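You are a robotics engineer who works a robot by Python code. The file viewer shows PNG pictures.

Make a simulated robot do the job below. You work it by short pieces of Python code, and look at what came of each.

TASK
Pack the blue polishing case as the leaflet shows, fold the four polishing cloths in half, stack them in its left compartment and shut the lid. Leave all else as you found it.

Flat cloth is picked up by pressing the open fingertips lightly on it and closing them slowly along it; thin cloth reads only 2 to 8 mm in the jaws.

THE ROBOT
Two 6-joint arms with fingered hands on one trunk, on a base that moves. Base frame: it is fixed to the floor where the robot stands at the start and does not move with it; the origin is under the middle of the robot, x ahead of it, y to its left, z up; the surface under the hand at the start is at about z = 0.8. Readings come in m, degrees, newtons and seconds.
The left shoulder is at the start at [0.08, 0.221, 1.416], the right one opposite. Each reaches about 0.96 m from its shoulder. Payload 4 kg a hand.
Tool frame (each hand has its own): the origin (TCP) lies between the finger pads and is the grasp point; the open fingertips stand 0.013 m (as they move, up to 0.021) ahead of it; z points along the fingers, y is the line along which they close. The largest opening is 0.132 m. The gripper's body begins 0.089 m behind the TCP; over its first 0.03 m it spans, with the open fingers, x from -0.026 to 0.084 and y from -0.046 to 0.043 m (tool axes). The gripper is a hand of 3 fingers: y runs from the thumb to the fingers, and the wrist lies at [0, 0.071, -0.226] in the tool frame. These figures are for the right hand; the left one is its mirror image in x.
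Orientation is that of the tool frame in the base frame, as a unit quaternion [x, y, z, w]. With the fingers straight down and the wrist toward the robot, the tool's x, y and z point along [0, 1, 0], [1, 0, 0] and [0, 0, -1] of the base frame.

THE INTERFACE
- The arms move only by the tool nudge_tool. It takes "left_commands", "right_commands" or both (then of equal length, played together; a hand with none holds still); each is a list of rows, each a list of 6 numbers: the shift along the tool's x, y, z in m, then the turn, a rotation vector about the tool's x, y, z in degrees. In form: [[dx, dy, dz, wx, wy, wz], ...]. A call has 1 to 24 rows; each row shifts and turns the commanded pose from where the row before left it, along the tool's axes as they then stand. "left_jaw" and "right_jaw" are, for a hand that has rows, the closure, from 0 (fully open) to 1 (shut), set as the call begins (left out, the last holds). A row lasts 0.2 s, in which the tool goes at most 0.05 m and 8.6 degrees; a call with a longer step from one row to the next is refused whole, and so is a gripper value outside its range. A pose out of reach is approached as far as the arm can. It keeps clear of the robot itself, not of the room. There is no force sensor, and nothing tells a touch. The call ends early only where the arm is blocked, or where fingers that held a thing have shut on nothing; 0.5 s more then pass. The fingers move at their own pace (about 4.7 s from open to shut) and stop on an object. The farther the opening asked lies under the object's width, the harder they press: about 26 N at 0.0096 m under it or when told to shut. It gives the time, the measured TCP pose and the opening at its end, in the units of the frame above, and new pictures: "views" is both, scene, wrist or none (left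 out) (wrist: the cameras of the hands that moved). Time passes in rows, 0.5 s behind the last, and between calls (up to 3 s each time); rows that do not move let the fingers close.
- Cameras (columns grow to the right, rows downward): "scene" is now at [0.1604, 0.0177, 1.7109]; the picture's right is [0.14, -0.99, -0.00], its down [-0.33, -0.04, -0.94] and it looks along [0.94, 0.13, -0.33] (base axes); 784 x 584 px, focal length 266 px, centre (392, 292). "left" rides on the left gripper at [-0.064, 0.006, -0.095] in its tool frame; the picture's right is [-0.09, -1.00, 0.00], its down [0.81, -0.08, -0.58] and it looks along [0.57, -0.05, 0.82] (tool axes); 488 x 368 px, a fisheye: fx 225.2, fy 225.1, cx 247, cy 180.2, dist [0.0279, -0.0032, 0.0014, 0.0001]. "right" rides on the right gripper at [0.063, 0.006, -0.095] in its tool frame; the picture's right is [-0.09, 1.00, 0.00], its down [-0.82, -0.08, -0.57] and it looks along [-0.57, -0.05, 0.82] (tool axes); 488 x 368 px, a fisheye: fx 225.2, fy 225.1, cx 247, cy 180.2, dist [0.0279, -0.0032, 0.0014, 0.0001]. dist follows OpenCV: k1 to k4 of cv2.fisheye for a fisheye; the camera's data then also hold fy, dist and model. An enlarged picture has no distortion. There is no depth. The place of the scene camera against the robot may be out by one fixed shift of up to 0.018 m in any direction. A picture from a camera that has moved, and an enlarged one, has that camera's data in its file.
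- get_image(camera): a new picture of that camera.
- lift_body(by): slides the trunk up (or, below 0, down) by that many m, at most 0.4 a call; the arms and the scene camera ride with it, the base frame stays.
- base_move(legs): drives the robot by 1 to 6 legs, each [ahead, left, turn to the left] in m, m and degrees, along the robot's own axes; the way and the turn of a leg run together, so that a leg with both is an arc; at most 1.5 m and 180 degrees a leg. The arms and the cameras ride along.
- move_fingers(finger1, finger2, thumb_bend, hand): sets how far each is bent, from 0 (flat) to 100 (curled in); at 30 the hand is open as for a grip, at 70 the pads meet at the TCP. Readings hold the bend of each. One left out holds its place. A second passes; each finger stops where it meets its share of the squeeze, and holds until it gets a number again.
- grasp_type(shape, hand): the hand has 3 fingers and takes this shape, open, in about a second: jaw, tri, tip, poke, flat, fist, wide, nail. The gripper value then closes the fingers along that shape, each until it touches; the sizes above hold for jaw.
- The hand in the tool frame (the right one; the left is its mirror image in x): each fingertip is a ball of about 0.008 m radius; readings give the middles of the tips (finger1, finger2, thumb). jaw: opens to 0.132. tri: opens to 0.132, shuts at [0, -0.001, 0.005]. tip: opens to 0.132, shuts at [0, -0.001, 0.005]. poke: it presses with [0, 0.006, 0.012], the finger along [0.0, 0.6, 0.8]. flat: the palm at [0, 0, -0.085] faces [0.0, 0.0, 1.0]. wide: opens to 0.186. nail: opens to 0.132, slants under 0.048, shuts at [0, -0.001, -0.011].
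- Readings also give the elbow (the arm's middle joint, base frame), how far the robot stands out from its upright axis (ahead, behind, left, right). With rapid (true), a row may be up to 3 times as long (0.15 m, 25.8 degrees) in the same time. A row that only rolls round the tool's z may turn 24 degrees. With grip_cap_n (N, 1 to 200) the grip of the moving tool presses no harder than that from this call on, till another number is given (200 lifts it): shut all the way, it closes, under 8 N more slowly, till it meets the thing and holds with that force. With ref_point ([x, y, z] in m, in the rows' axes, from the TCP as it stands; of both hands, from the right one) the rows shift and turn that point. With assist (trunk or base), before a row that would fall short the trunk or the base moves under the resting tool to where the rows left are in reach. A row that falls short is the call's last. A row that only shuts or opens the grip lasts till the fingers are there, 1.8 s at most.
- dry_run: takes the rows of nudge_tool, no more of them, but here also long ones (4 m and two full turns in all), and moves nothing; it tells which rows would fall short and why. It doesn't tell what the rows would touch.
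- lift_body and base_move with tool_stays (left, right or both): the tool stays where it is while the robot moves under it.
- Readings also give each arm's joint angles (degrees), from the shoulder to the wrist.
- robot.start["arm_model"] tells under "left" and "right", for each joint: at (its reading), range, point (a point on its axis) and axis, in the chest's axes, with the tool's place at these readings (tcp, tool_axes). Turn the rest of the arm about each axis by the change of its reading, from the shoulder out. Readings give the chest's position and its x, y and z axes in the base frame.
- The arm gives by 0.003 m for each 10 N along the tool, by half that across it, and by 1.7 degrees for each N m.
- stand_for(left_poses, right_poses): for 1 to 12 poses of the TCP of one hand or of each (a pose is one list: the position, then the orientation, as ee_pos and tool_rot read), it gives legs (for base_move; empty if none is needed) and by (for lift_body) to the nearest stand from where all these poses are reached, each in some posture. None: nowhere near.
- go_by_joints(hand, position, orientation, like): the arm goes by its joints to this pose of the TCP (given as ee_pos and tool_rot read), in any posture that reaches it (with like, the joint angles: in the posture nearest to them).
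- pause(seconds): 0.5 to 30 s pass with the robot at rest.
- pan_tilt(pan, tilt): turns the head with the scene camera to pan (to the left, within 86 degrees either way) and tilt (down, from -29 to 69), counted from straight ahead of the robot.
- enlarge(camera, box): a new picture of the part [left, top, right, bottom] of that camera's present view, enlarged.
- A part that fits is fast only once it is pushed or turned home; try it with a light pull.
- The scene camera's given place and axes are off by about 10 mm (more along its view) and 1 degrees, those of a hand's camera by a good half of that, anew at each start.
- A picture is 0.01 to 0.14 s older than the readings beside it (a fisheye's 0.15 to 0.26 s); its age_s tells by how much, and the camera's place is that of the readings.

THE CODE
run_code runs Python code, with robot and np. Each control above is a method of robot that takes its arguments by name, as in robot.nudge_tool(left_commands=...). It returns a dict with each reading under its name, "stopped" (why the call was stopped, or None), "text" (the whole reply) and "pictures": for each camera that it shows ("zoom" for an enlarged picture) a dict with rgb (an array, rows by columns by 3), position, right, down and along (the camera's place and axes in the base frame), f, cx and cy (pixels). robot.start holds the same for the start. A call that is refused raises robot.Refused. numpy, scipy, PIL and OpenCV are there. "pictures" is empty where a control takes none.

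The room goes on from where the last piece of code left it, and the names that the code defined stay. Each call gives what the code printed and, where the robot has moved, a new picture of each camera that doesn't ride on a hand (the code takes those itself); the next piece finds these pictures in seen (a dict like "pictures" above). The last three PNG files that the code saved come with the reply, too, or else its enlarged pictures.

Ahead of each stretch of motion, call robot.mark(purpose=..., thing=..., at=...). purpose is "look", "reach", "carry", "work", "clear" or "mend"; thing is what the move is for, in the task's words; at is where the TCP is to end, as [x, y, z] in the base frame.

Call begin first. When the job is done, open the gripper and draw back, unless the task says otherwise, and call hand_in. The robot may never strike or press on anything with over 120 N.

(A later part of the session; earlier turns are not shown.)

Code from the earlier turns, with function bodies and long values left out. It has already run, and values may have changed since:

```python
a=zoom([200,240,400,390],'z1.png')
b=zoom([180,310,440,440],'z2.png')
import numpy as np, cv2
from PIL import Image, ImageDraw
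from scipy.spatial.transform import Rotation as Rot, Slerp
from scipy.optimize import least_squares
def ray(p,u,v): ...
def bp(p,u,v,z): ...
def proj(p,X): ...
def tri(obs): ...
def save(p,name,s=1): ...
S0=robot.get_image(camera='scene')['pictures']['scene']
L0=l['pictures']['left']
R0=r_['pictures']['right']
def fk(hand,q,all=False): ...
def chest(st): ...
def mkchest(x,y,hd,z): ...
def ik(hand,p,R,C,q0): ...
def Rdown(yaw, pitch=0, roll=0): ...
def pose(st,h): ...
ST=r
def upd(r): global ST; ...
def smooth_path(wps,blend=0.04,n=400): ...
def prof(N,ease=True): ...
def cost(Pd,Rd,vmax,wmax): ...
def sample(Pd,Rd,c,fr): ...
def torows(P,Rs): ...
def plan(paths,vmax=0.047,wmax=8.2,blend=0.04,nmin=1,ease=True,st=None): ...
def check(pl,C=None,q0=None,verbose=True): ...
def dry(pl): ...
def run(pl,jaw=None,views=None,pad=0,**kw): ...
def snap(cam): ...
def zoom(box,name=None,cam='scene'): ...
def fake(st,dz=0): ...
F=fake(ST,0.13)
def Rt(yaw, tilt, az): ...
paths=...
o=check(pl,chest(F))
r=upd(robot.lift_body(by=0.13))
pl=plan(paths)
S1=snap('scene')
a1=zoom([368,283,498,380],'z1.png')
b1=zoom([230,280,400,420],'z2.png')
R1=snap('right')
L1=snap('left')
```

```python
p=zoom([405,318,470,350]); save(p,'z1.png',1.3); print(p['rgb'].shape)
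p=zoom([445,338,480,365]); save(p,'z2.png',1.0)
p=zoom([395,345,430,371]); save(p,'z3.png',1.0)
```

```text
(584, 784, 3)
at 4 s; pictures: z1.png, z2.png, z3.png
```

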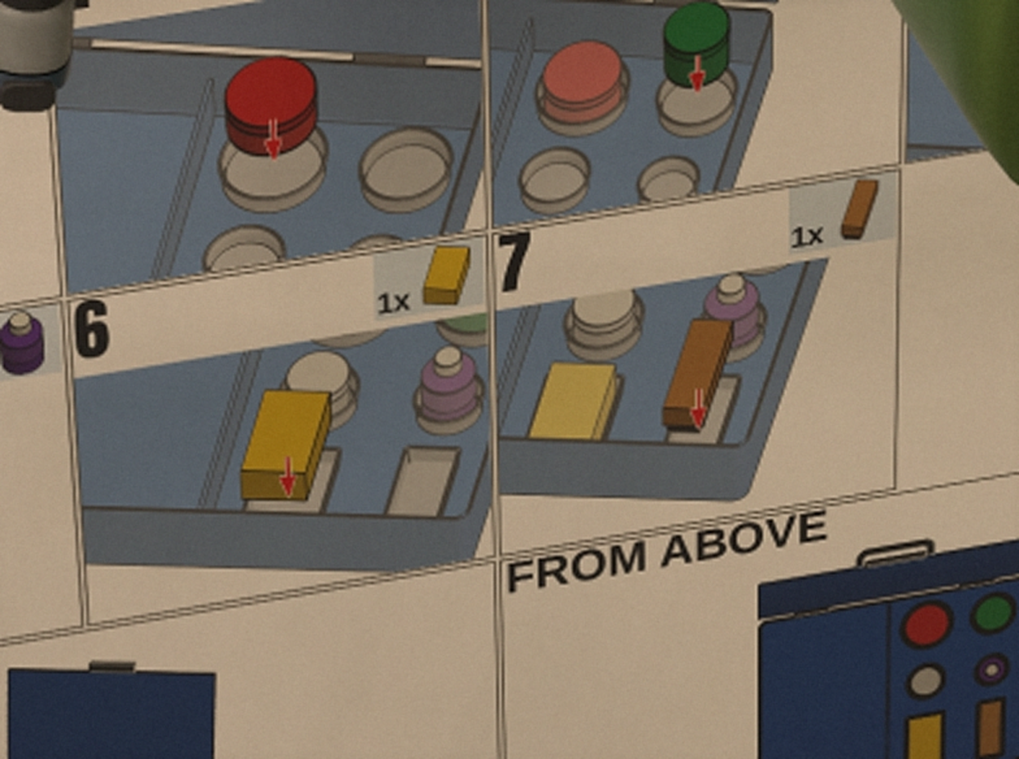

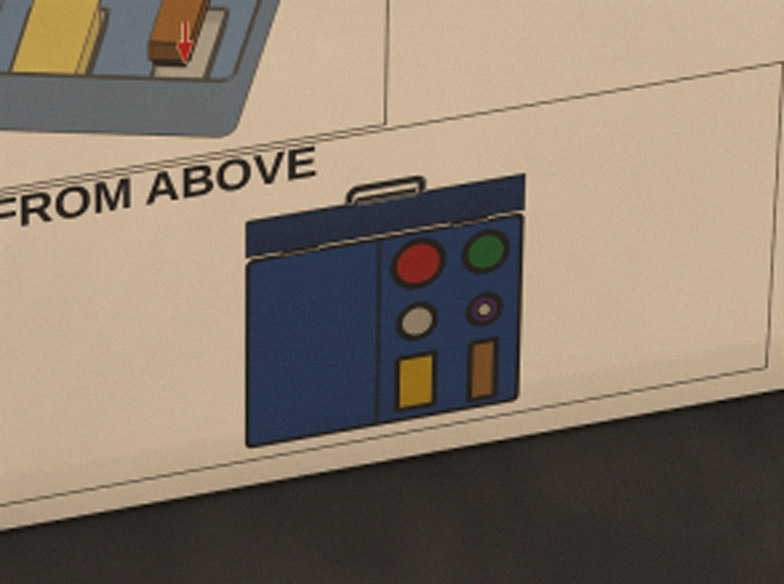

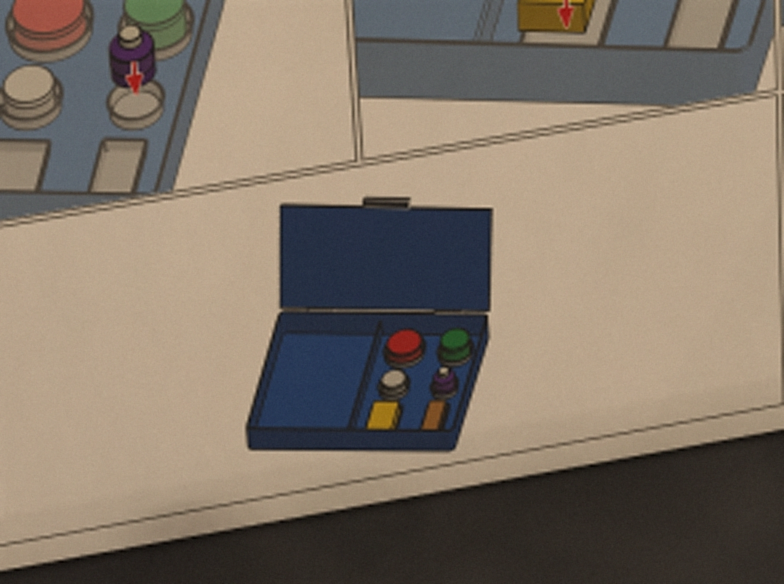

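```python
LZ1=zoom([195,0,475,200],'z1.png','left')
RZ1=zoom([320,0,440,140],'z2.png','right')
RZ2=zoom([80,0,200,125],'z3.png','right')
for p in (LZ1,RZ1): print({k:v for k,v in p.items() if k!='rgb'},p['rgb'].shape)
```

```text
{'position': array([0.6881, 0.1578, 1.1158]), 'right': array([-0.8732, -0.0944, -0.478 ]), 'down': array([-0.3433,  0.8154,  0.4663]), 'along': array([ 0.3457,  0.5713, -0.7444]), 'f': 199.9, 'cx': 59.1, 'cy': 428.5, 'age_s': 0.234} (488, 488, 3)
{'position': array([0.6879, 0.0083, 1.2081]), 'right': array([ 0.9957, -0.0922, -0.0089]), 'down': array([-0.0702, -0.8137,  0.5769]), 'along': array([-0.0605, -0.5738, -0.8167]), 'f': 249.2, 'cx': -46.7, 'cy': 534.3, 'age_s': 0.223} (488, 488, 3)
at 4 s; pictures: z1.png, z2.png, z3.png
```

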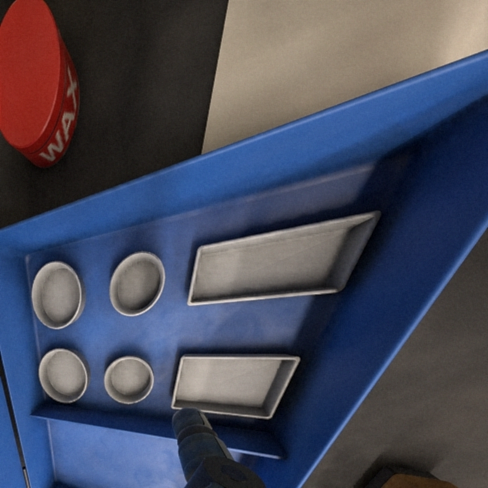

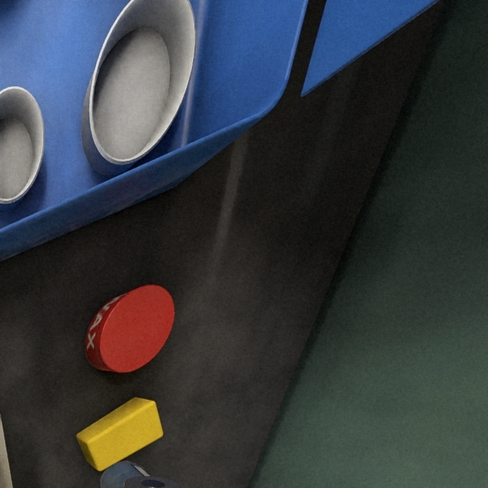

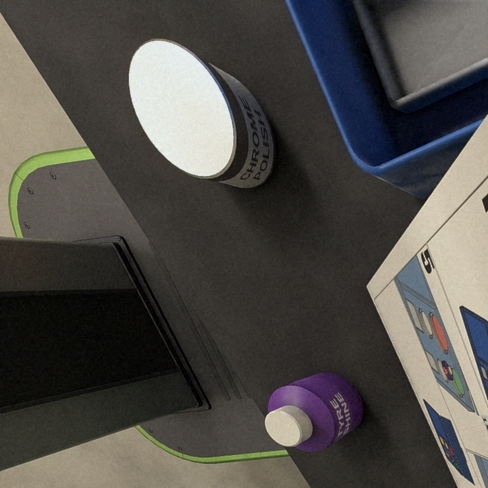

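```python
def tips(st,h):
    p,R=pose(st,h); return p+np.array(st[h+'_fingertips'])@R.T
def sphere_pts(c,r,o,n=40):
    d=c-o; D=np.linalg.norm(d); d=d/D; a=np.cross(d,[0.3,0.5,1]); a/=np.linalg.norm(a); b=np.cross(d,a)
    t=np.linspace(0,2*np.pi,n); return c+r*D/np.sqrt(D*D-r*r)*(np.outer(np.cos(t),a)+np.outer(np.sin(t),b))
def draw(p,curves,s=2,col=(255,0,255),box=None):
    im=Image.fromarray(p['rgb']); im=im.resize((int(im.width*s),int(im.height*s)),Image.BICUBIC); d=ImageDraw.Draw(im)
    for c in curves:
        uv=(proj(p,np.atleast_2d(c))+0.5)*s-0.5
        if len(uv)==1: u,v=uv[0]; d.line([(u-5,v),(u+5,v)],fill=col); d.line([(u,v-5),(u,v+5)],fill=col)
        else: d.line([tuple(x) for x in uv],fill=col,width=1)
    if box: im=im.crop([int(x*s) for x in box])
    return np.array(im)
ims=[]
for h,p in (('left',L1),('right',R1)):
    cs=[sphere_pts(t,0.008,p['position']) for t in tips(ST,h)]
    for t in tips(ST,h)[[0,2]]:
        u,v=proj(p,t); z=zoom([u-30,v-30,u+30,v+30],None,h); print(z['f'],z['cx'],z['cy'],z['rgb'].shape)
        z=dict(z); z['rgb']=(255*(z['rgb']/255.)**0.6).astype(np.uint8)
        ims.append(draw(z,cs,1))
save(np.vstack([np.hstack(ims[:2]),np.hstack(ims[2:])]),'t.png')
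```

```text
1187.3 1075.3 484.5 (488, 488, 3)
1338.2 -583.8 231.1 (488, 488, 3)
1187.3 -587.6 484.5 (488, 488, 3)
1322.0 1077.7 224.2 (488, 488, 3)
at 4 s; pictures: t.png
```

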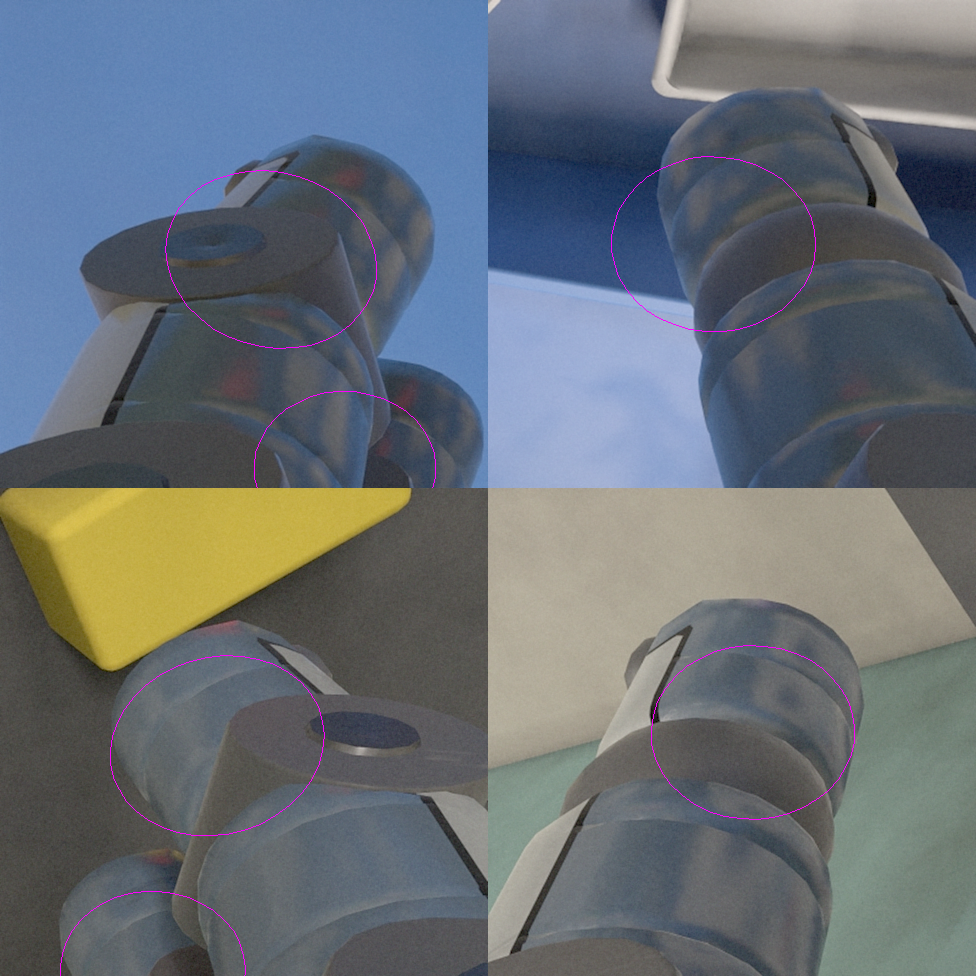

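```python
src = r'''
from scipy.spatial import ConvexHull
from scipy import ndimage as ndi
CAL={'left':np.zeros(6),'right':np.zeros(6),'scene':np.zeros(6)}
def axes(p):
    M=np.array([p['right'],p['down'],p['along']],float).T
    U,_,V=np.linalg.svd(M); return U@V
def cor(p,cam,cal=None):
    c=(cal or CAL)[cam]; M=axes(p); q=dict(p); q['position']=np.array(p['position'])+M@c[:3]
    M2=M@Rot.from_rotvec(c[3:6]).as_matrix(); q['right'],q['down'],q['along']=M2.T; return q
def camrays(p,uv):
    uv=np.atleast_2d(np.array(uv,float)); x=(uv[:,0]-p['cx'])/p['f']; y=(uv[:,1]-p['cy'])/p.get('fy',p['f'])
    if p.get('model')=='fisheye':
        td=np.hypot(x,y); th=td.copy(); k=p['dist']
        for i in range(15): th=td/(1+k[0]*th**2+k[1]*th**4+k[2]*th**6+k[3]*th**8)
        s=np.sin(th)/np.maximum(td,1e-9); d=np.c_[x*s,y*s,np.cos(th)]
    else: d=np.c_[x,y,np.ones(len(x))]
    return d/np.linalg.norm(d,axis=1)[:,None]
TT=np.linspace(0,2*np.pi,49)[:-1]
def circ(x,y,z,r): return np.c_[x+r*np.cos(TT),y+r*np.sin(TT),np.full(len(TT),z)]
def cyl(x,y,r,z0,z1): return np.vstack([circ(x,y,z0,r),circ(x,y,z1,r)])
def rect(x,y,th,a,b,z):
    c,s=np.cos(th),np.sin(th); return np.array([[x+c*i*a/2-s*j*b/2,y+s*i*a/2+c*j*b/2,z] for i,j in((1,1),(1,-1),(-1,-1),(-1,1))])
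def boxp(x,y,th,a,b,z0,z1): return np.vstack([rect(x,y,th,a,b,z0),rect(x,y,th,a,b,z1)])
def sil_res(pts,o,D):
    """signed distance (m, at the object) of rays D from the convex outline of pts"""
    V=pts-o; m=V.mean(0); L=np.linalg.norm(m); m=m/L; a=np.cross(m,[0.31,0.53,0.2]); a/=np.linalg.norm(a); b=np.cross(m,a)
    P=np.c_[V@a,V@b]/(V@m)[:,None]; Q=np.c_[D@a,D@b]/(D@m)[:,None]
    E=ConvexHull(P).equations
    return (Q@E[:,:2].T+E[:,2]).max(1)*L
def hull3(pts,p):
    V=pts-p['position']; m=V.mean(0); m/=np.linalg.norm(m); a=np.cross(m,[0.31,0.53,0.2]); a/=np.linalg.norm(a); b=np.cross(m,a)
    P=np.c_[V@a,V@b]/(V@m)[:,None]; v=ConvexHull(P).vertices; H=pts[np.r_[v,v[0]]]
    return np.vstack([np.linspace(H[i],H[i+1],6) for i in range(len(H)-1)])
def hsv(p): return cv2.cvtColor(cv2.GaussianBlur(p['rgb'],(0,0),0.7),cv2.COLOR_RGB2HSV).astype(float)
def mask(p,kind):
    c=cv2.GaussianBlur(p['rgb'],(0,0),0.7).astype(float)+2; r,g,b=c[...,0],c[...,1],c[...,2]
    if kind=='notblue': return (r/b)>0.72
    if kind=='red': return (r/np.maximum(g,b))>1.7
    if kind=='yellow': return (g/b>1.7)&(r/g>0.95)&(r/g<1.6)&(g>60)
    if kind=='green': return (g/r>1.35)&(g/b>1.1)
    if kind=='purple': return (b/g>1.4)&(r/g>1.2)
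    if kind=='blue': return (b/r>1.5)&(b/g>1.2)
def contour(m,seed,step=3,open_=1):
    m=ndi.binary_opening(m,iterations=open_) if open_ else m
    lab,n=ndi.label(m); u,v=int(round(seed[0])),int(round(seed[1])); l=lab[v,u]
    if l==0:
        d,ix=ndi.distance_transform_edt(lab==0,return_indices=True); l=lab[ix[0][v,u],ix[1][v,u]]
    mm=ndi.binary_fill_holes(lab==l).astype(np.uint8); up=cv2.resize(mm*255,None,fx=3,fy=3,interpolation=cv2.INTER_LINEAR)>127
    c=max(cv2.findContours(up.astype(np.uint8),cv2.RETR_EXTERNAL,cv2.CHAIN_APPROX_NONE)[0],key=len)[:,0,:].astype(float)
    c=(c+0.5)/3-0.5; H,W=mm.shape; c=c[(c[:,0]>1)&(c[:,0]<W-2)&(c[:,1]>1)&(c[:,1]<H-2)]
    k=max(1,len(c)//40); return c[::k]
'''
open('h4.py','w').write(src); exec(src)
OBS=[]  # (cam, pic, name, uv, weight)
def add(cam,p,name,uv,w=1.): OBS.append(dict(cam=cam,p={k:v for k,v in p.items()},name=name,uv=np.atleast_2d(np.array(uv,float)),D=camrays(p,uv),w=w))
FT={}
def zp(base,f,cx,cy):
    q={k:base[k] for k in('position','right','down','along')}; q.update(f=f,cx=cx,cy=cy); return q
tl=tips(ST,'left');tr=tips(ST,'right')
FT.update(Lf1=tl[0],Lf2=tl[1],Lth=tl[2],Rf1=tr[0],Rf2=tr[1],Rth=tr[2])
q=zp(L1,1187.3,1075.3,484.5); add('left',q,'Lf1',[(315,136),(360,145),(400,165),(425,195),(435,230),(425,275)]); add('left',q,'Lf2',[(385,358),(430,367),(465,390),(483,430)])
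q=zp(L1,1338.2,-583.8,231.1); add('left',q,'Lth',np.array([(660,175),(668,140),(700,110),(745,92),(790,88),(820,90)])-[488,0])
q=zp(R1,1187.3,-587.6,484.5); add('right',q,'Rf1',np.array([(112,715),(125,672),(160,640),(200,625),(238,621)])-[0,488]); add('right',q,'Rf2',np.array([(60,920),(75,885),(110,860),(150,850)])-[0,488])
q=zp(R1,1322.0,1077.7,224.2); add('right',q,'Rth',np.array([(700,602),(745,599),(790,608),(830,630),(855,665),(863,705)])-[488,488])
LZ2=zoom([205,10,355,160],None,'left'); LZ3=zoom([360,20,460,175],None,'left')
RZ3=zoom([335,10,410,130],None,'right')
save(np.hstack([LZ2['rgb'],LZ3['rgb'],RZ3['rgb']]),'t.png')
```

```text
at 4 s; pictures: t.png
```

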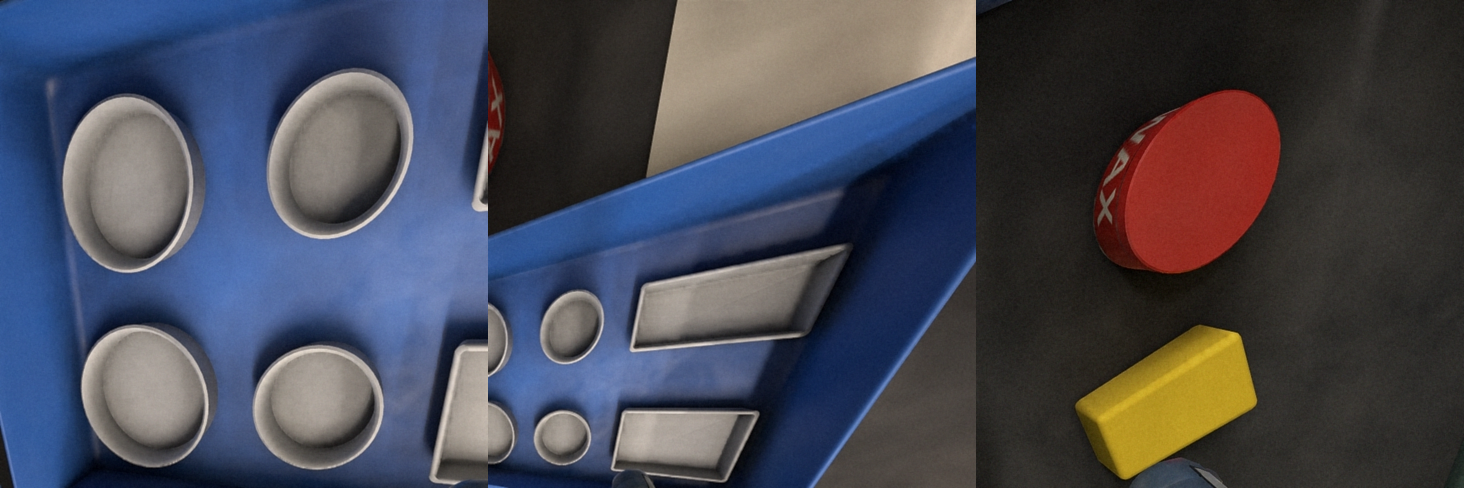

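```python
src = r'''
PAR=dict(zt=[0.8],zf=[0.806],zr=[0.83],th=[0.18],cR=[0.82,0.29,0.045],cG=[0.835,0.185,0.04],cJ=[0.73,0.27,0.036],cP=[0.745,0.16,0.03],
 pS=[0.63,0.25,0.11,0.075],pB=[0.65,0.145,0.12,0.05],red=[0.89,0.015,0.035,0.04],yel=[0.93,-0.09,0.6,0.09,0.06,0.03],
 jar=[0.47,0.11,0.026,0.045],pur=[0.48,-0.05,0.02,0.055,0.011,0.066,0.08],grn=[0.45,0.53,0.03,0.05],bru=[0.4,0.35,1.7,0.11,0.035,0.03])
def model(n,P):
    zt=P['zt'][0]
    if n in('cR','cG','cJ','cP'): x,y,r=P[n]; return cyl(x,y,r,P['zf'][0],P['zr'][0])
    if n in('cR^','cG^','cJ^','cP^'): x,y,r=P[n[:2]]; return circ(x,y,P['zr'][0],r)
    if n in('pS','pB'): x,y,a,b=P[n]; return boxp(x,y,P['th'][0],a,b,P['zf'][0],P['zr'][0])
    if n in('pS^','pB^'): x,y,a,b=P[n[:2]]; return rect(x,y,P['th'][0],a,b,P['zr'][0])
    if n in('red','jar','grn'): x,y,r,h=P[n]; return cyl(x,y,r,zt,zt+h)
    if n in('red^','jar^','grn^'): x,y,r,h=P[n[:3]]; return circ(x,y,zt+h,r)
    if n in('yel','bru'): x,y,t,a,b,h=P[n]; return boxp(x,y,t,a,b,zt,zt+h)
    if n in('yel^','bru^'): x,y,t,a,b,h=P[n[:3]]; return rect(x,y,t,a,b,zt+h)
    if n=='pur': x,y,r,h,rc,h1,h2=P[n]; return cyl(x,y,r,zt,zt+h)
    if n=='cap': x,y,r,h,rc,h1,h2=P['pur']; return cyl(x,y,rc,zt+h1,zt+h2)
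SIG={'left':[.004]*3+[.007]*3,'right':[.004]*3+[.007]*3,'scene':[.012]*3+[.012]*3}
def ores(ob,P,cal):
    q=cor(ob['p'],ob['cam'],cal); M=np.array([q['right'],q['down'],q['along']]); D=ob['D']@M; o=q['position']; n=ob['name']
    if n in FT:
        v=FT[n]-o; return np.linalg.norm(np.cross(D,v),axis=1)-0.008
    if n.startswith('pt'):
        X=np.array(P[n]) if len(P[n])==3 else np.r_[P[n],P['zt'][0]]
        return np.cross(D[0],X-o)
    return sil_res(model(n,P),o,D)
def fit(names=None,cams=('left','right','scene'),obs=None,verbose=True,fs=1.0):
    obs=obs if obs is not None else OBS
    names=names or [k for k in PAR]
    x0=np.concatenate([PAR[k] for k in names]+[CAL[c] for c in cams]).astype(float); xp=x0.copy(); npar=len(x0)-6*len(cams)
    def un(x):
        P=dict(PAR); cal=dict(CAL); i=0
        for k in names: P[k]=x[i:i+len(PAR[k])]; i+=len(PAR[k])
        for c in cams: cal[c]=x[i:i+6]; i+=6
        return P,cal
    def f(x):
        P,cal=un(x); r=[]
        for ob in obs:
            e=ores(ob,P,cal)/0.001; e=np.sign(e)*np.sqrt(np.log1p((e/fs)**2))*fs
            r.append(e*ob['w']*min(1,np.sqrt(8/len(e))))
        for c in cams: r.append(cal[c]/np.array(SIG[c]))
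        r.append((x[:npar]-xp[:npar])/0.1)
        return np.concatenate(r)
    s=least_squares(f,x0,x_scale=0.005,max_nfev=60); P,cal=un(s.x)
    for k in names: PAR[k]=list(map(float,P[k]))
    for c in cams: CAL[c]=np.array(cal[c])
    if verbose:
        sd=np.sqrt(np.diag(np.linalg.pinv(s.jac.T@s.jac))); Ps,cs=un(sd)
        for k in names: print(k,np.array(PAR[k]),'sd mm',(np.array(Ps[k])*1000).round(1))
        for c in cams: print(c,(CAL[c][:3]*1000).round(1),np.degrees(CAL[c][3:]).round(2),'sd',(cs[c][:3]*1000).round(1),np.degrees(cs[c][3:]).round(2))
        print([(ob['cam'][0],ob['name'],round(float(np.median(np.abs(ores(ob,PAR,CAL)))*1000),1)) for ob in obs])
def overlay(p,cam,names,s=1.5,box=None,pts=True):
    q=cor(p,cam); im=draw(q,[hull3(model(n,PAR),q) for n in names],s)
    if pts:
        for ob in OBS:
            if ob['p'].get('rgb') is p['rgb']:
                for u,v in ob['uv']: cv2.circle(im,(int((u+.5)*s),int((v+.5)*s)),1,(255,255,0),-1)
    if box: im=im[int(box[1]*s):int(box[3]*s),int(box[0]*s):int(box[2]*s)]
    return im
def auto(cam,p,name,kind,seed,w=1.,keep=None,**k):
    c=contour(mask(p,kind),seed,**k)
    if keep: c=c[keep(c[:,0],c[:,1])]
    add(cam,p,name,c,w)
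def mosaic(ims,name,cols=2):
    H=max(i.shape[0] for i in ims);W=max(i.shape[1] for i in ims); rows=int(np.ceil(len(ims)/cols)); M=np.zeros((H*rows,W*cols,3),np.uint8)
    for k,i in enumerate(ims): M[(k//cols)*H:(k//cols)*H+i.shape[0],(k%cols)*W:(k%cols)*W+i.shape[1]]=i
    save(M,name)
'''
open('h5.py','w').write(src); exec(src)
del OBS[6:]
for n,s in dict(cG=(130,185),cP=(340,150),cR=(148,395),cJ=(318,405)).items(): auto('left',LZ2,n,'notblue',s)
for n,s in dict(pB=(240,295),pS=(195,440)).items(): auto('left',LZ3,n,'notblue',s,keep=lambda u,v:v<468)
for n,s in dict(cG=(185,50),cP=(291,32),cR=(203,153),cJ=(295,168)).items(): auto('left',L0,n,'notblue',s,keep=lambda u,v:v>3)
for n,s in dict(cG=(535,105),cP=(546,187),cJ=(431,205)).items(): auto('scene',b1,n,'notblue',s,keep=lambda u,v:(v>178)|(u>480))
for n,s in dict(pB=(555,275),pS=(436,295)).items(): auto('scene',b1,n,'notblue',s,keep=lambda u,v:v<(310 if n=='pB' else 328))
auto('scene',a,'cP','notblue',(580,260)); auto('scene',a,'pB','notblue',(590,340),keep=lambda u,v:v<372)
auto('right',RZ1,'cG','notblue',(140,90),keep=lambda u,v:v<150)
auto('right',RZ3,'red','red',(225,180),keep=lambda u,v:(u>165)|(v>240)); auto('right',RZ3,'yel','yellow',(190,400),keep=lambda u,v:~((u>160)&(v>450)))
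auto('right',R0,'red','red',(421,45),keep=lambda u,v:(u>405)|(v>58)); auto('right',R0,'yel','yellow',(425,120),keep=lambda u,v:(v<120)|(u>420))
auto('scene',a1,'red','red',(110,70),keep=lambda u,v:v<98)
auto('left',LZ1,'red','red',(25,80),keep=lambda u,v:v<75)
mosaic([overlay(p,c,[],1) for p,c in((LZ2,'left'),(LZ3,'left'),(L0,'left'),(RZ1,'right'),(RZ3,'right'),(R0,'right'))],'t.png',3)
mosaic([overlay(p,'scene',[],1) for p in (b1,a)],'t2.png')
```

```text
at 4 s; pictures: t.png, t2.png
```

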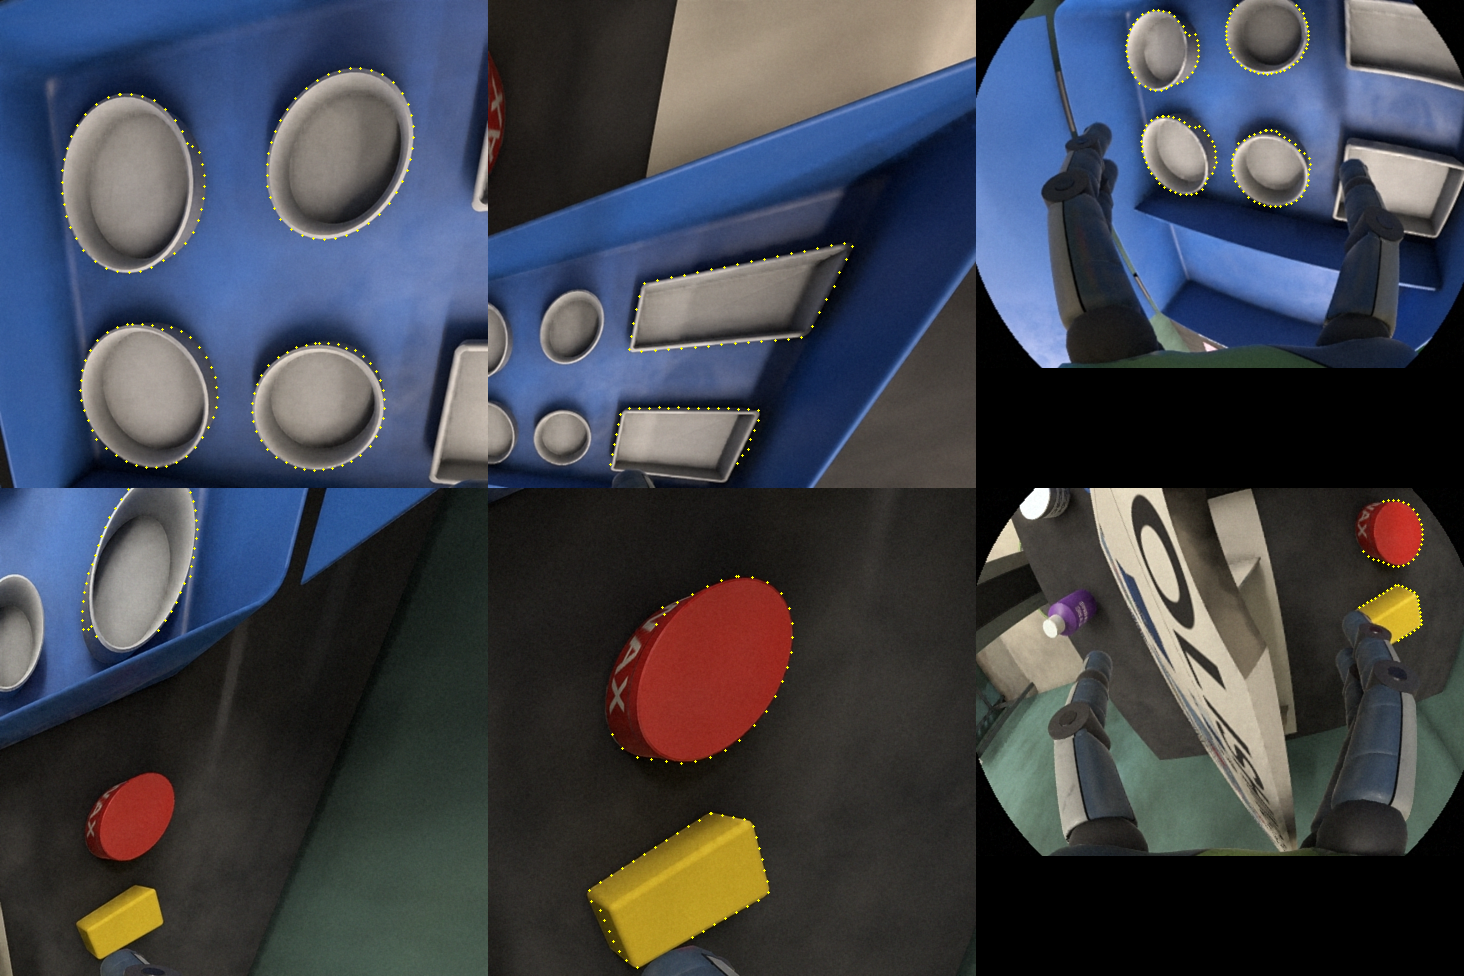

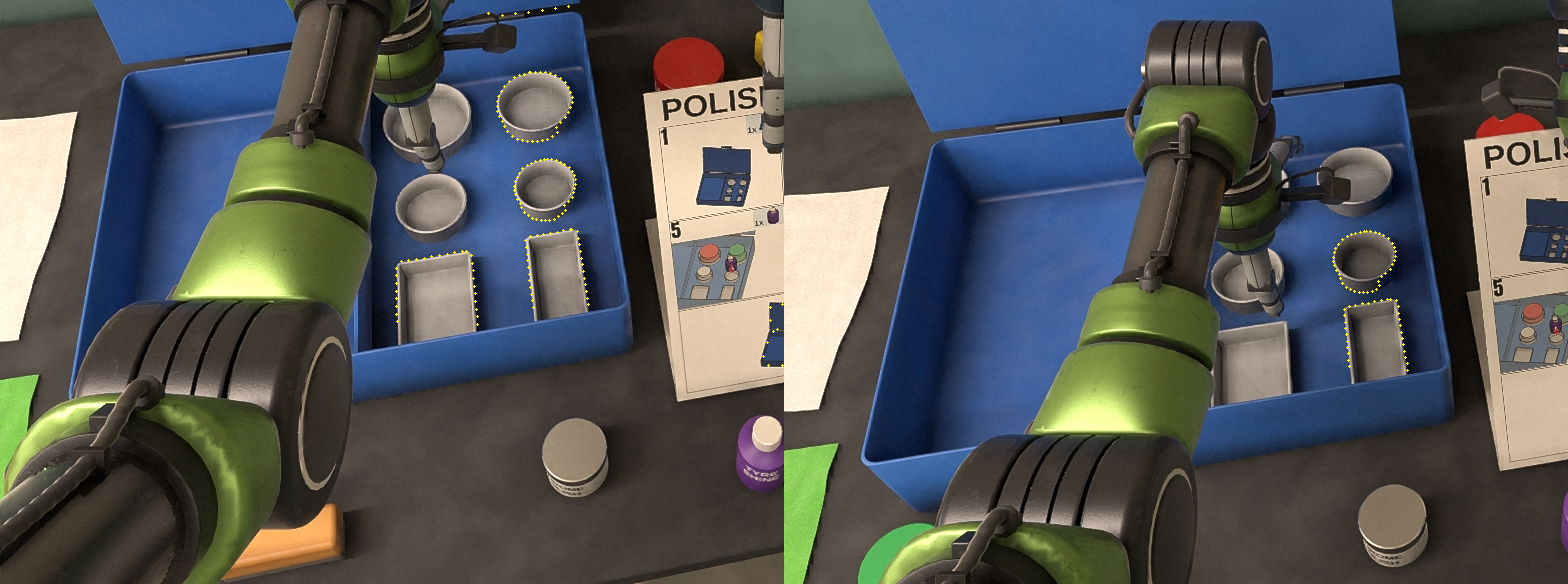

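```python
OBS[:]=[o for o in OBS if not(o['name']=='cJ' and o['cam']=='scene')]
add('scene',b1,'cJ',[(396,205),(403,184),(420,175),(452,177),(464,190),(467,205),(463,225),(445,239),(425,241),(405,232)])
add('right',RZ2,'jar',[(153,39),(185,47),(260,103),(273,140),(270,172),(250,187),(175,165),(143,125),(129,80)])
add('scene',b1,'jar',[(574,418),(597,426),(607,448),(608,472),(598,491),(578,497),(557,490),(546,472),(542,450),(551,427)])
add('scene',b,'jar',[(529,260),(548,267),(556,285),(556,303),(547,319),(531,324),(514,318),(506,303),(503,286),(511,267)])
auto('right',RZ2,'pur','purple',(335,400),keep=lambda u,v:u>300)
auto('scene',b,'pur','purple',(683,303),keep=lambda u,v:v>280)
auto('scene',b1,'pur','purple',(760,470),keep=lambda u,v:v>445)
def bright(p,t): 
    c=cv2.GaussianBlur(p['rgb'],(0,0),0.7).astype(float); return (c[...,1]>t)&(c[...,1]>0.8*c[...,2])
add('right',RZ2,'cap',contour(bright(RZ2,95),(284,427)))
add('scene',b,'cap',contour(bright(b,95),(685,268)))
add('scene',b1,'cap',contour(bright(b1,95),(767,430)))
PAR['ptLBL']=[0.54,0.03,0.80]; PAR['ptLTL']=[0.68,0.05,0.98]
for cam,p,uv in (('scene',a1,(92,560)),('right',RZ2,(367,287)),('scene',b,(613,249)),('scene',b1,(677,400)),('scene',a,(715,470))): add(cam,p,'ptLBL',[uv])
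for cam,p,uv in (('scene',a1,(45,116)),('scene',b1,(644,93)),('scene',a,(680,139))): add(cam,p,'ptLTL',[uv])
import time;t0=time.time()
NM=[k for k in PAR if k not in('grn','bru')]
fit(NM,fs=5,verbose=False); fit(NM); print(time.time()-t0)
ALL=['cR','cG','cJ','cP','pS','pB','red','yel','jar','pur','cap','cR^','cG^','cJ^','cP^','pS^','pB^','red^','yel^','jar^']
mosaic([overlay(p,c,n,1) for p,c,n in((LZ2,'left',ALL[:6]+ALL[11:17]),(RZ2,'right',['jar','jar^','pur','cap']),(RZ3,'right',['red','red^','yel','yel^']))],'t.png',3)
save(overlay(b1,'scene',ALL,1.6),'t2.png')
```

```text
zt [0.8045] sd mm [2.2]
zf [0.8099] sd mm [1.6]
zr [0.8278] sd mm [1.3]
th [0.1987] sd mm [8.]
cR [0.8304 0.2845 0.0456] sd mm [1.3 1.3 0.5]
cG [0.8528 0.1733 0.0394] sd mm [1.2 0.9 0.3]
cJ [0.7253 0.2639 0.0343] sd mm [0.8 1.  0.4]
cP [0.7476 0.152  0.0304] sd mm [0.8 0.7 0.3]
pS [0.6136 0.2414 0.1064 0.0703] sd mm [1.  1.1 1.2 0.9]
pB [0.6369 0.1298 0.1137 0.051 ] sd mm [0.9 0.8 1.3 0.5]
red [0.8905 0.0095 0.0393 0.0413] sd mm [1.7 0.9 0.5 2.4]
yel [ 0.9142 -0.1083  0.5345  0.0853  0.0547  0.0415] sd mm [ 2.3  1.4 21.1  1.6  1.6  2.2]
jar [0.4747 0.1    0.0268 0.0409] sd mm [1.1 1.2 0.4 2.1]
pur [ 0.477  -0.0601  0.0231  0.0553  0.0121  0.0646  0.0804] sd mm [1.3 1.2 0.4 4.8 0.4 2.  1.8]
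ptLBL [0.533  0.0147 0.8061] sd mm [1.1 1.1 2.5]
ptLTL [0.6812 0.0425 1.0674] sd mm [8.  1.2 9.8]
left [-6.6  3.9 -0.9] [-0.33  0.58  0.83] sd [0.7 0.6 0.8] [0.19 0.2  0.17]
right [ 0.5  3.4 -0.3] [-0.23 -0.23 -0.08] sd [0.8 0.6 0.8] [0.16 0.24 0.14]
scene [ 1.8 -1.2  2.4] [-0.16  0.82 -0.5 ] sd [2.9 3.1 3.6] [0.16 0.16 0.18]
[('l', 'Lf1', 0.4), ('l', 'Lf2', 0.3), ('l', 'Lth', 0.3), ('r', 'Rf1', 0.4), ('r', 'Rf2', 0.4), ('r', 'Rth', 0.2), ('l', 'cG', 0.3), ('l', 'cP', 0.3), ('l', 'cR', 0.3), ('l', 'cJ', 0.6), ('l', 'pB', 0.2), ('l', 'pS', 0.3), ('l', 'cG', 0.6), ('l', 'cP', 0.5), ('l', 'cR', 0.7), ('l', 'cJ', 0.7), ('s', 'cG', 0.7), ('s', 'cP', 0.5), ('s', 'pB', 0.2), ('s', 'pS', 0.2), ('s', 'cP', 0.5), ('s', 'pB', 0.2), ('r', 'cG', 0.7), ('r', 'red', 0.3), ('r', 'yel', 0.4), ('r', 'red', 0.5), ('r', 'yel', 0.4), ('s', 'red', 0.2), ('l', 'red', 0.5), ('s', 'cJ', 0.7), ('r', 'jar', 0.2), ('s', 'jar', 0.4), ('s', 'jar', 0.3), ('r', 'pur', 1.5), ('s', 'pur', 0.4), ('s', 'pur', 0.4), ('r', 'cap', 0.3), ('s', 'cap', 0.3), ('s', 'cap', 0.2), ('s', 'ptLBL', 0.3), ('r', 'ptLBL', 0.4), ('s', 'ptLBL', 0.3), ('s', 'ptLBL', 0.2), ('s', 'ptLBL', 0.2), ('s', 'ptLTL', 0.0), ('s', 'ptLTL', 0.1), ('s', 'ptLTL', 0.1)]
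16.66847062110901
at 4 s; pictures: t.png, t2.png
```

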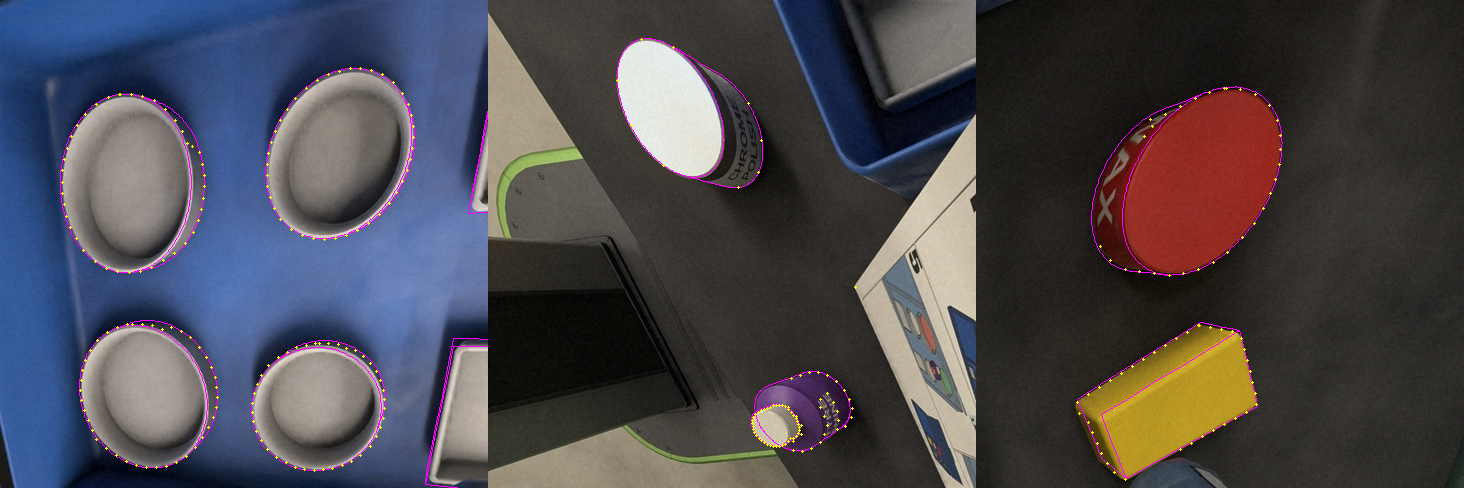

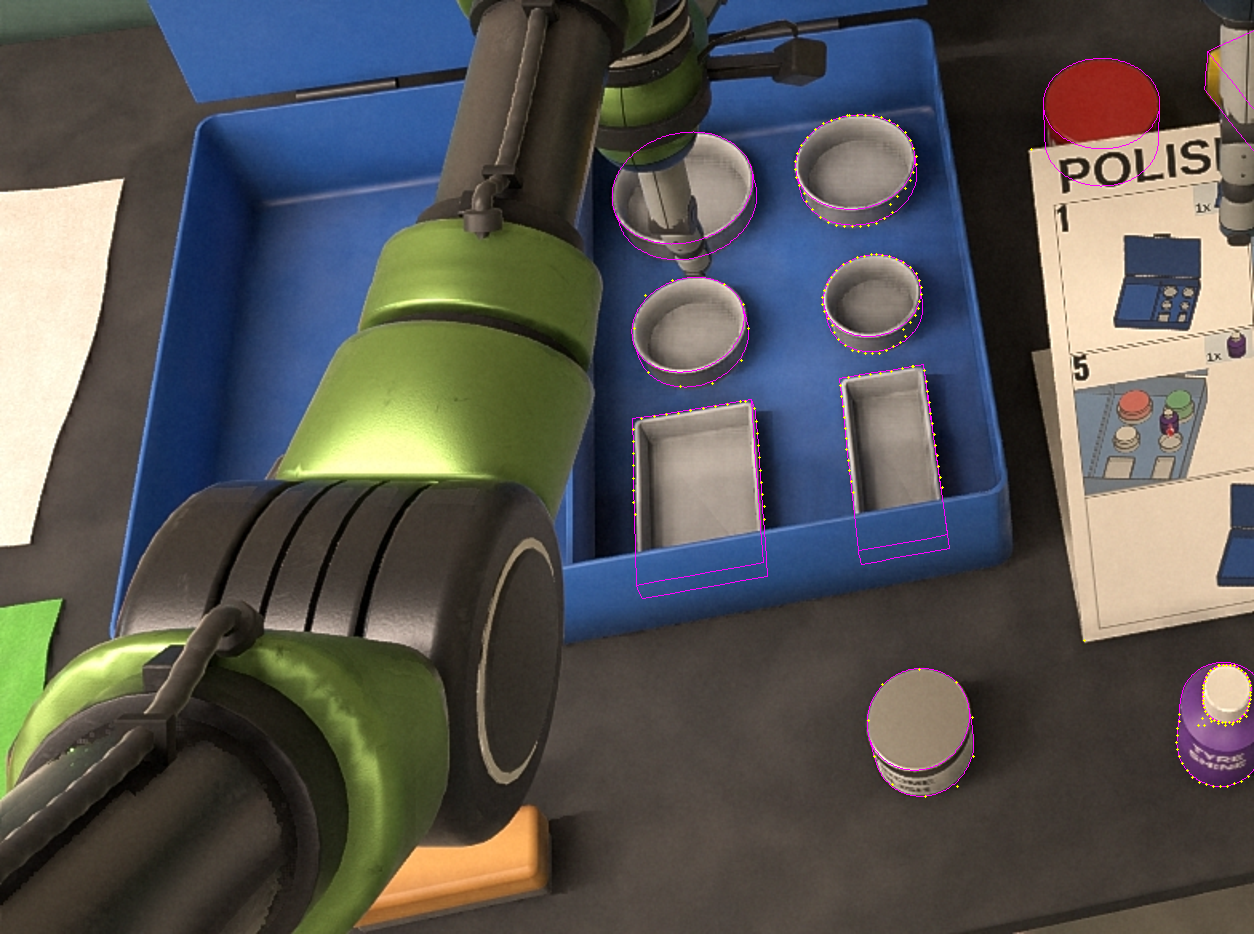

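```python
TH=np.radians(11.3); RT=Rot.from_euler('z',TH).as_matrix()
def T(p): return np.asarray(p,float)@RT      # base -> table
def W(p): return RT@np.asarray(p,float)      # table -> base
def triT(obs):
    X,e=tri([(cor(p,c),u,v) for c,p,(u,v) in obs]); return T(X),e
def bpT(c,p,uv,z): return T(bp(cor(p,c),uv[0],uv[1],z))
for k in ['cR','cG','cJ','cP','pS','pB','red','yel','jar','pur']: print(k,T(PAR[k][:2]+[0])[:2])
print('rim FR',triT([('scene',b1,(628,306)),('scene',a,(663,370)),('right',RZ2,(363,166))]))
print('rim RR',triT([('scene',b1,(580,15)),('scene',a,(615,87)),('right',RZ1,(278,102))]))
print('rim RL',triT([('scene',b1,(125,74)),('scene',a,(151,142))]))
print('lid hinge R',triT([('scene',b1,(580,3)),('scene',a,(617,75)),('right',RZ1,(302,96))]))
print('lid hinge L',triT([('scene',b1,(123,63)),('scene',a,(146,132))]))
print('lid top L',triT([('scene',S1,(214,216)),('scene',S0,(192,179))]))
print('lid top R',triT([('scene',S1,(352,204)),('scene',S0,(347,168))]))
print('leaf TR',triT([('right',R1,((1281-781)/1.6,493/1.6)),('scene',robot.start['pictures']['scene'],(515,450))]))
print('leaf TL',T(PAR['ptLTL']),'BL',T(PAR['ptLBL']),'BR',bpT('scene',a1,(724,447),0.806), 'TR',bpT('right',R1,((1281-781)/1.6,493/1.6),1.067))
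print('leaf TL zs',[bpT('scene',a1,(45,116),z) for z in (1.04,1.06,1.08)])
print('div',triT([('left',L1,(343/1.6,264/1.6)),('left',L0,(318/2,417/2))]),triT([('left',L1,(700/1.6,327/1.6)),('left',L0,(920/2,577/2))]))
def ortho(p,cam,z,u0,u1,v0,v1,res=0.001,grid=0.05):
    us=np.arange(u1,u0,-res); vs=np.arange(v1,v0,-res); V,U=np.meshgrid(vs,us)
    X=np.stack([U,V,np.full_like(U,z)],-1).reshape(-1,3)@RT.T; q=cor(p,cam); uv=proj(q,X).reshape(U.shape+(2,)).astype(np.float32)
    im=cv2.remap(p['rgb'],uv[...,0],uv[...,1],cv2.INTER_CUBIC)
    im[(((X-q['position'])@q['along'])<0.02).reshape(U.shape)]=0
    if grid:
        ov=im.copy()
        for u in np.arange(np.ceil(u0/grid)*grid,u1,grid):
            y=int(round((u1-u)/res)); cv2.line(ov,(0,y),(im.shape[1],y),(255,255,255),1); cv2.putText(im,'%.2f'%u,(2,y-2),0,0.4,(255,255,0),1);cv2.putText(ov,'%.2f'%u,(2,y-2),0,0.4,(255,255,0),1)
        for v in np.arange(np.ceil(v0/grid)*grid,v1,grid):
            x=int(round((v1-v)/res)); cv2.line(ov,(x,0),(x,im.shape[0]),(255,255,255),1); cv2.putText(im,'%.2f'%v,(x+2,12),0,0.4,(255,255,0),1);cv2.putText(ov,'%.2f'%v,(x+2,12),0,0.4,(255,255,0),1)
        im=cv2.addWeighted(im,0.75,ov,0.25,0)
    return im
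save(ortho(S1,'scene',0.803,0.3,1.2,-0.7,1.6,0.0015,0.1),'t.png')
```

```text
cR [0.8701 0.1162]
cG [0.8702 0.0029]
cJ [0.7629 0.1166]
cP [0.7629 0.0026]
pS [0.649  0.1165]
pB [0.65   0.0025]
red [ 0.8751 -0.1652]
yel [ 0.8753 -0.2854]
jar [0.4851 0.005 ]
pur [ 0.4559 -0.1523]
rim FR (array([ 0.5822, -0.056 ,  0.8925]), [0.0014, 0.0006, 0.0018])
rim RR (array([ 0.9258, -0.0563,  0.8931]), [0.0017, 0.001, 0.0024])
rim RL (array([0.9297, 0.4008, 0.8922]), [0.0005, 0.0005])
lid hinge R (array([ 0.9359, -0.0593,  0.8997]), [0.0005, 0.0009, 0.0014])
lid hinge L (array([0.9373, 0.4023, 0.8997]), [0.0009, 0.0009])
lid top L (array([1.0058, 0.401 , 1.2403]), [0.0008, 0.0008])
lid top R (array([ 0.9964, -0.062 ,  1.2423]), [0.0017, 0.0017])
leaf TR (array([ 0.6667, -0.3855,  1.1031]), [0.0122, 0.0122])
leaf TL [ 0.6763 -0.0918  1.0674] BL [ 0.5256 -0.09    0.8061] BR [ 0.522  -0.5116  0.806 ] TR [ 0.6744 -0.5057  1.067 ]
leaf TL zs [array([ 0.6973, -0.0943,  1.04  ]), array([ 0.6821, -0.0925,  1.06  ]), array([ 0.6668, -0.0907,  1.08  ])]
div (array([0.9273, 0.1821, 0.8557]), [0.0003, 0.0003]) (array([0.5894, 0.1775, 0.8621]), [0.0005, 0.0005])
at 4 s; pictures: t.png
```

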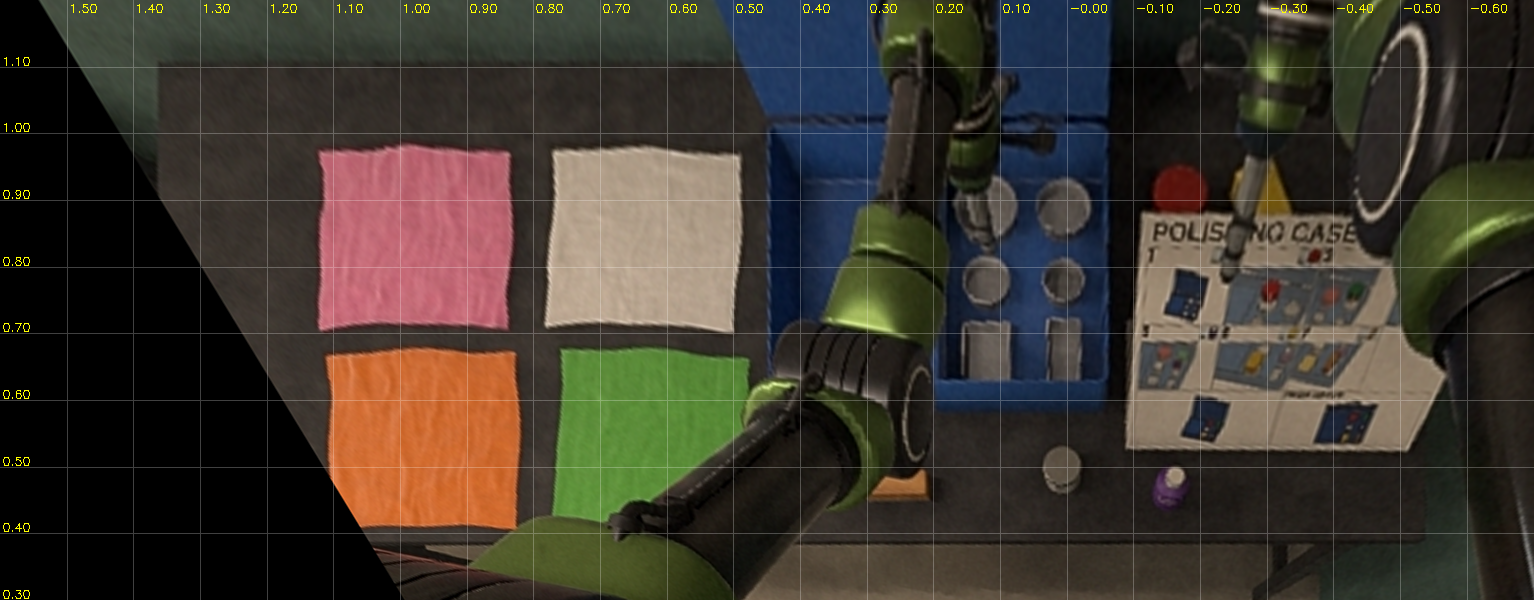

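```python
for uv in [(122,237),(210,408),(15,215),(160,445)]:
    print(uv,[bp(cor(RZ2,'right'),*uv,z).round(3) for z in (0.2,0.3,0.4)])
print([bp(cor(S1,'scene'),385,485,z).round(3) for z in (0.2,0.3,0.4)])
print([bp(cor(S1,'scene'),362,577,z).round(3) for z in (0.2,0.3,0.4)])
print('estop',tri([(cor(S1,'scene'),356,509),(cor(S0,'scene'),353,508)]))
print('foot',bpT('scene',S1,(452,429),0.0),bpT('scene',S1,(472,404),0.0),bpT('scene',S1,(480,420),0.0),bpT('scene',S1,(535,570),0.0))
p=zoom([20,60,150,200],None,'right'); p2=zoom([420,370,520,445])
p['rgb']=(255*(p['rgb']/255.)**0.6).astype(np.uint8);p2['rgb']=(255*(p2['rgb']/255.)**0.6).astype(np.uint8)
mosaic([p['rgb'],p2['rgb']],'t.png')
print({k:v for k,v in p.items() if k!='rgb'}); COLP=p
```

```text
(122, 237) [array([-0.098,  0.134,  0.2  ]), array([-0.021,  0.122,  0.3  ]), array([0.057, 0.109, 0.4  ])]
(210, 408) [array([-0.099, -0.145,  0.2  ]), array([-0.021, -0.131,  0.3  ]), array([ 0.056, -0.116,  0.4  ])]
(15, 215) [array([-0.262,  0.179,  0.2  ]), array([-0.168,  0.162,  0.3  ]), array([-0.074,  0.145,  0.4  ])]
(160, 445) [array([-0.251, -0.208,  0.2  ]), array([-0.158, -0.187,  0.3  ]), array([-0.065, -0.166,  0.4  ])]
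[array([0.239, 0.006, 0.2  ]), array([0.233, 0.005, 0.3  ]), array([0.227, 0.005, 0.4  ])]
[array([-0.065,  0.095,  0.2  ]), array([-0.052,  0.089,  0.3  ]), array([-0.039,  0.083,  0.4  ])]
estop (array([0.1491, 0.1181, 0.4189]), [0.0007, 0.0007])
foot [ 0.4415 -0.4939  0.    ] [ 0.5566 -0.6711  0.    ] [ 0.4563 -0.6833  0.    ] [-0.2063 -0.6733  0.    ]
{'position': array([0.6879, 0.0083, 1.2081]), 'right': array([ 0.9957, -0.0922, -0.0089]), 'down': array([-0.0702, -0.8137,  0.5769]), 'along': array([-0.0605, -0.5738, -0.8167]), 'f': 375.0, 'cx': 659.6, 'cy': 393.9, 'age_s': 0.223}
at 4 s; pictures: t.png
```

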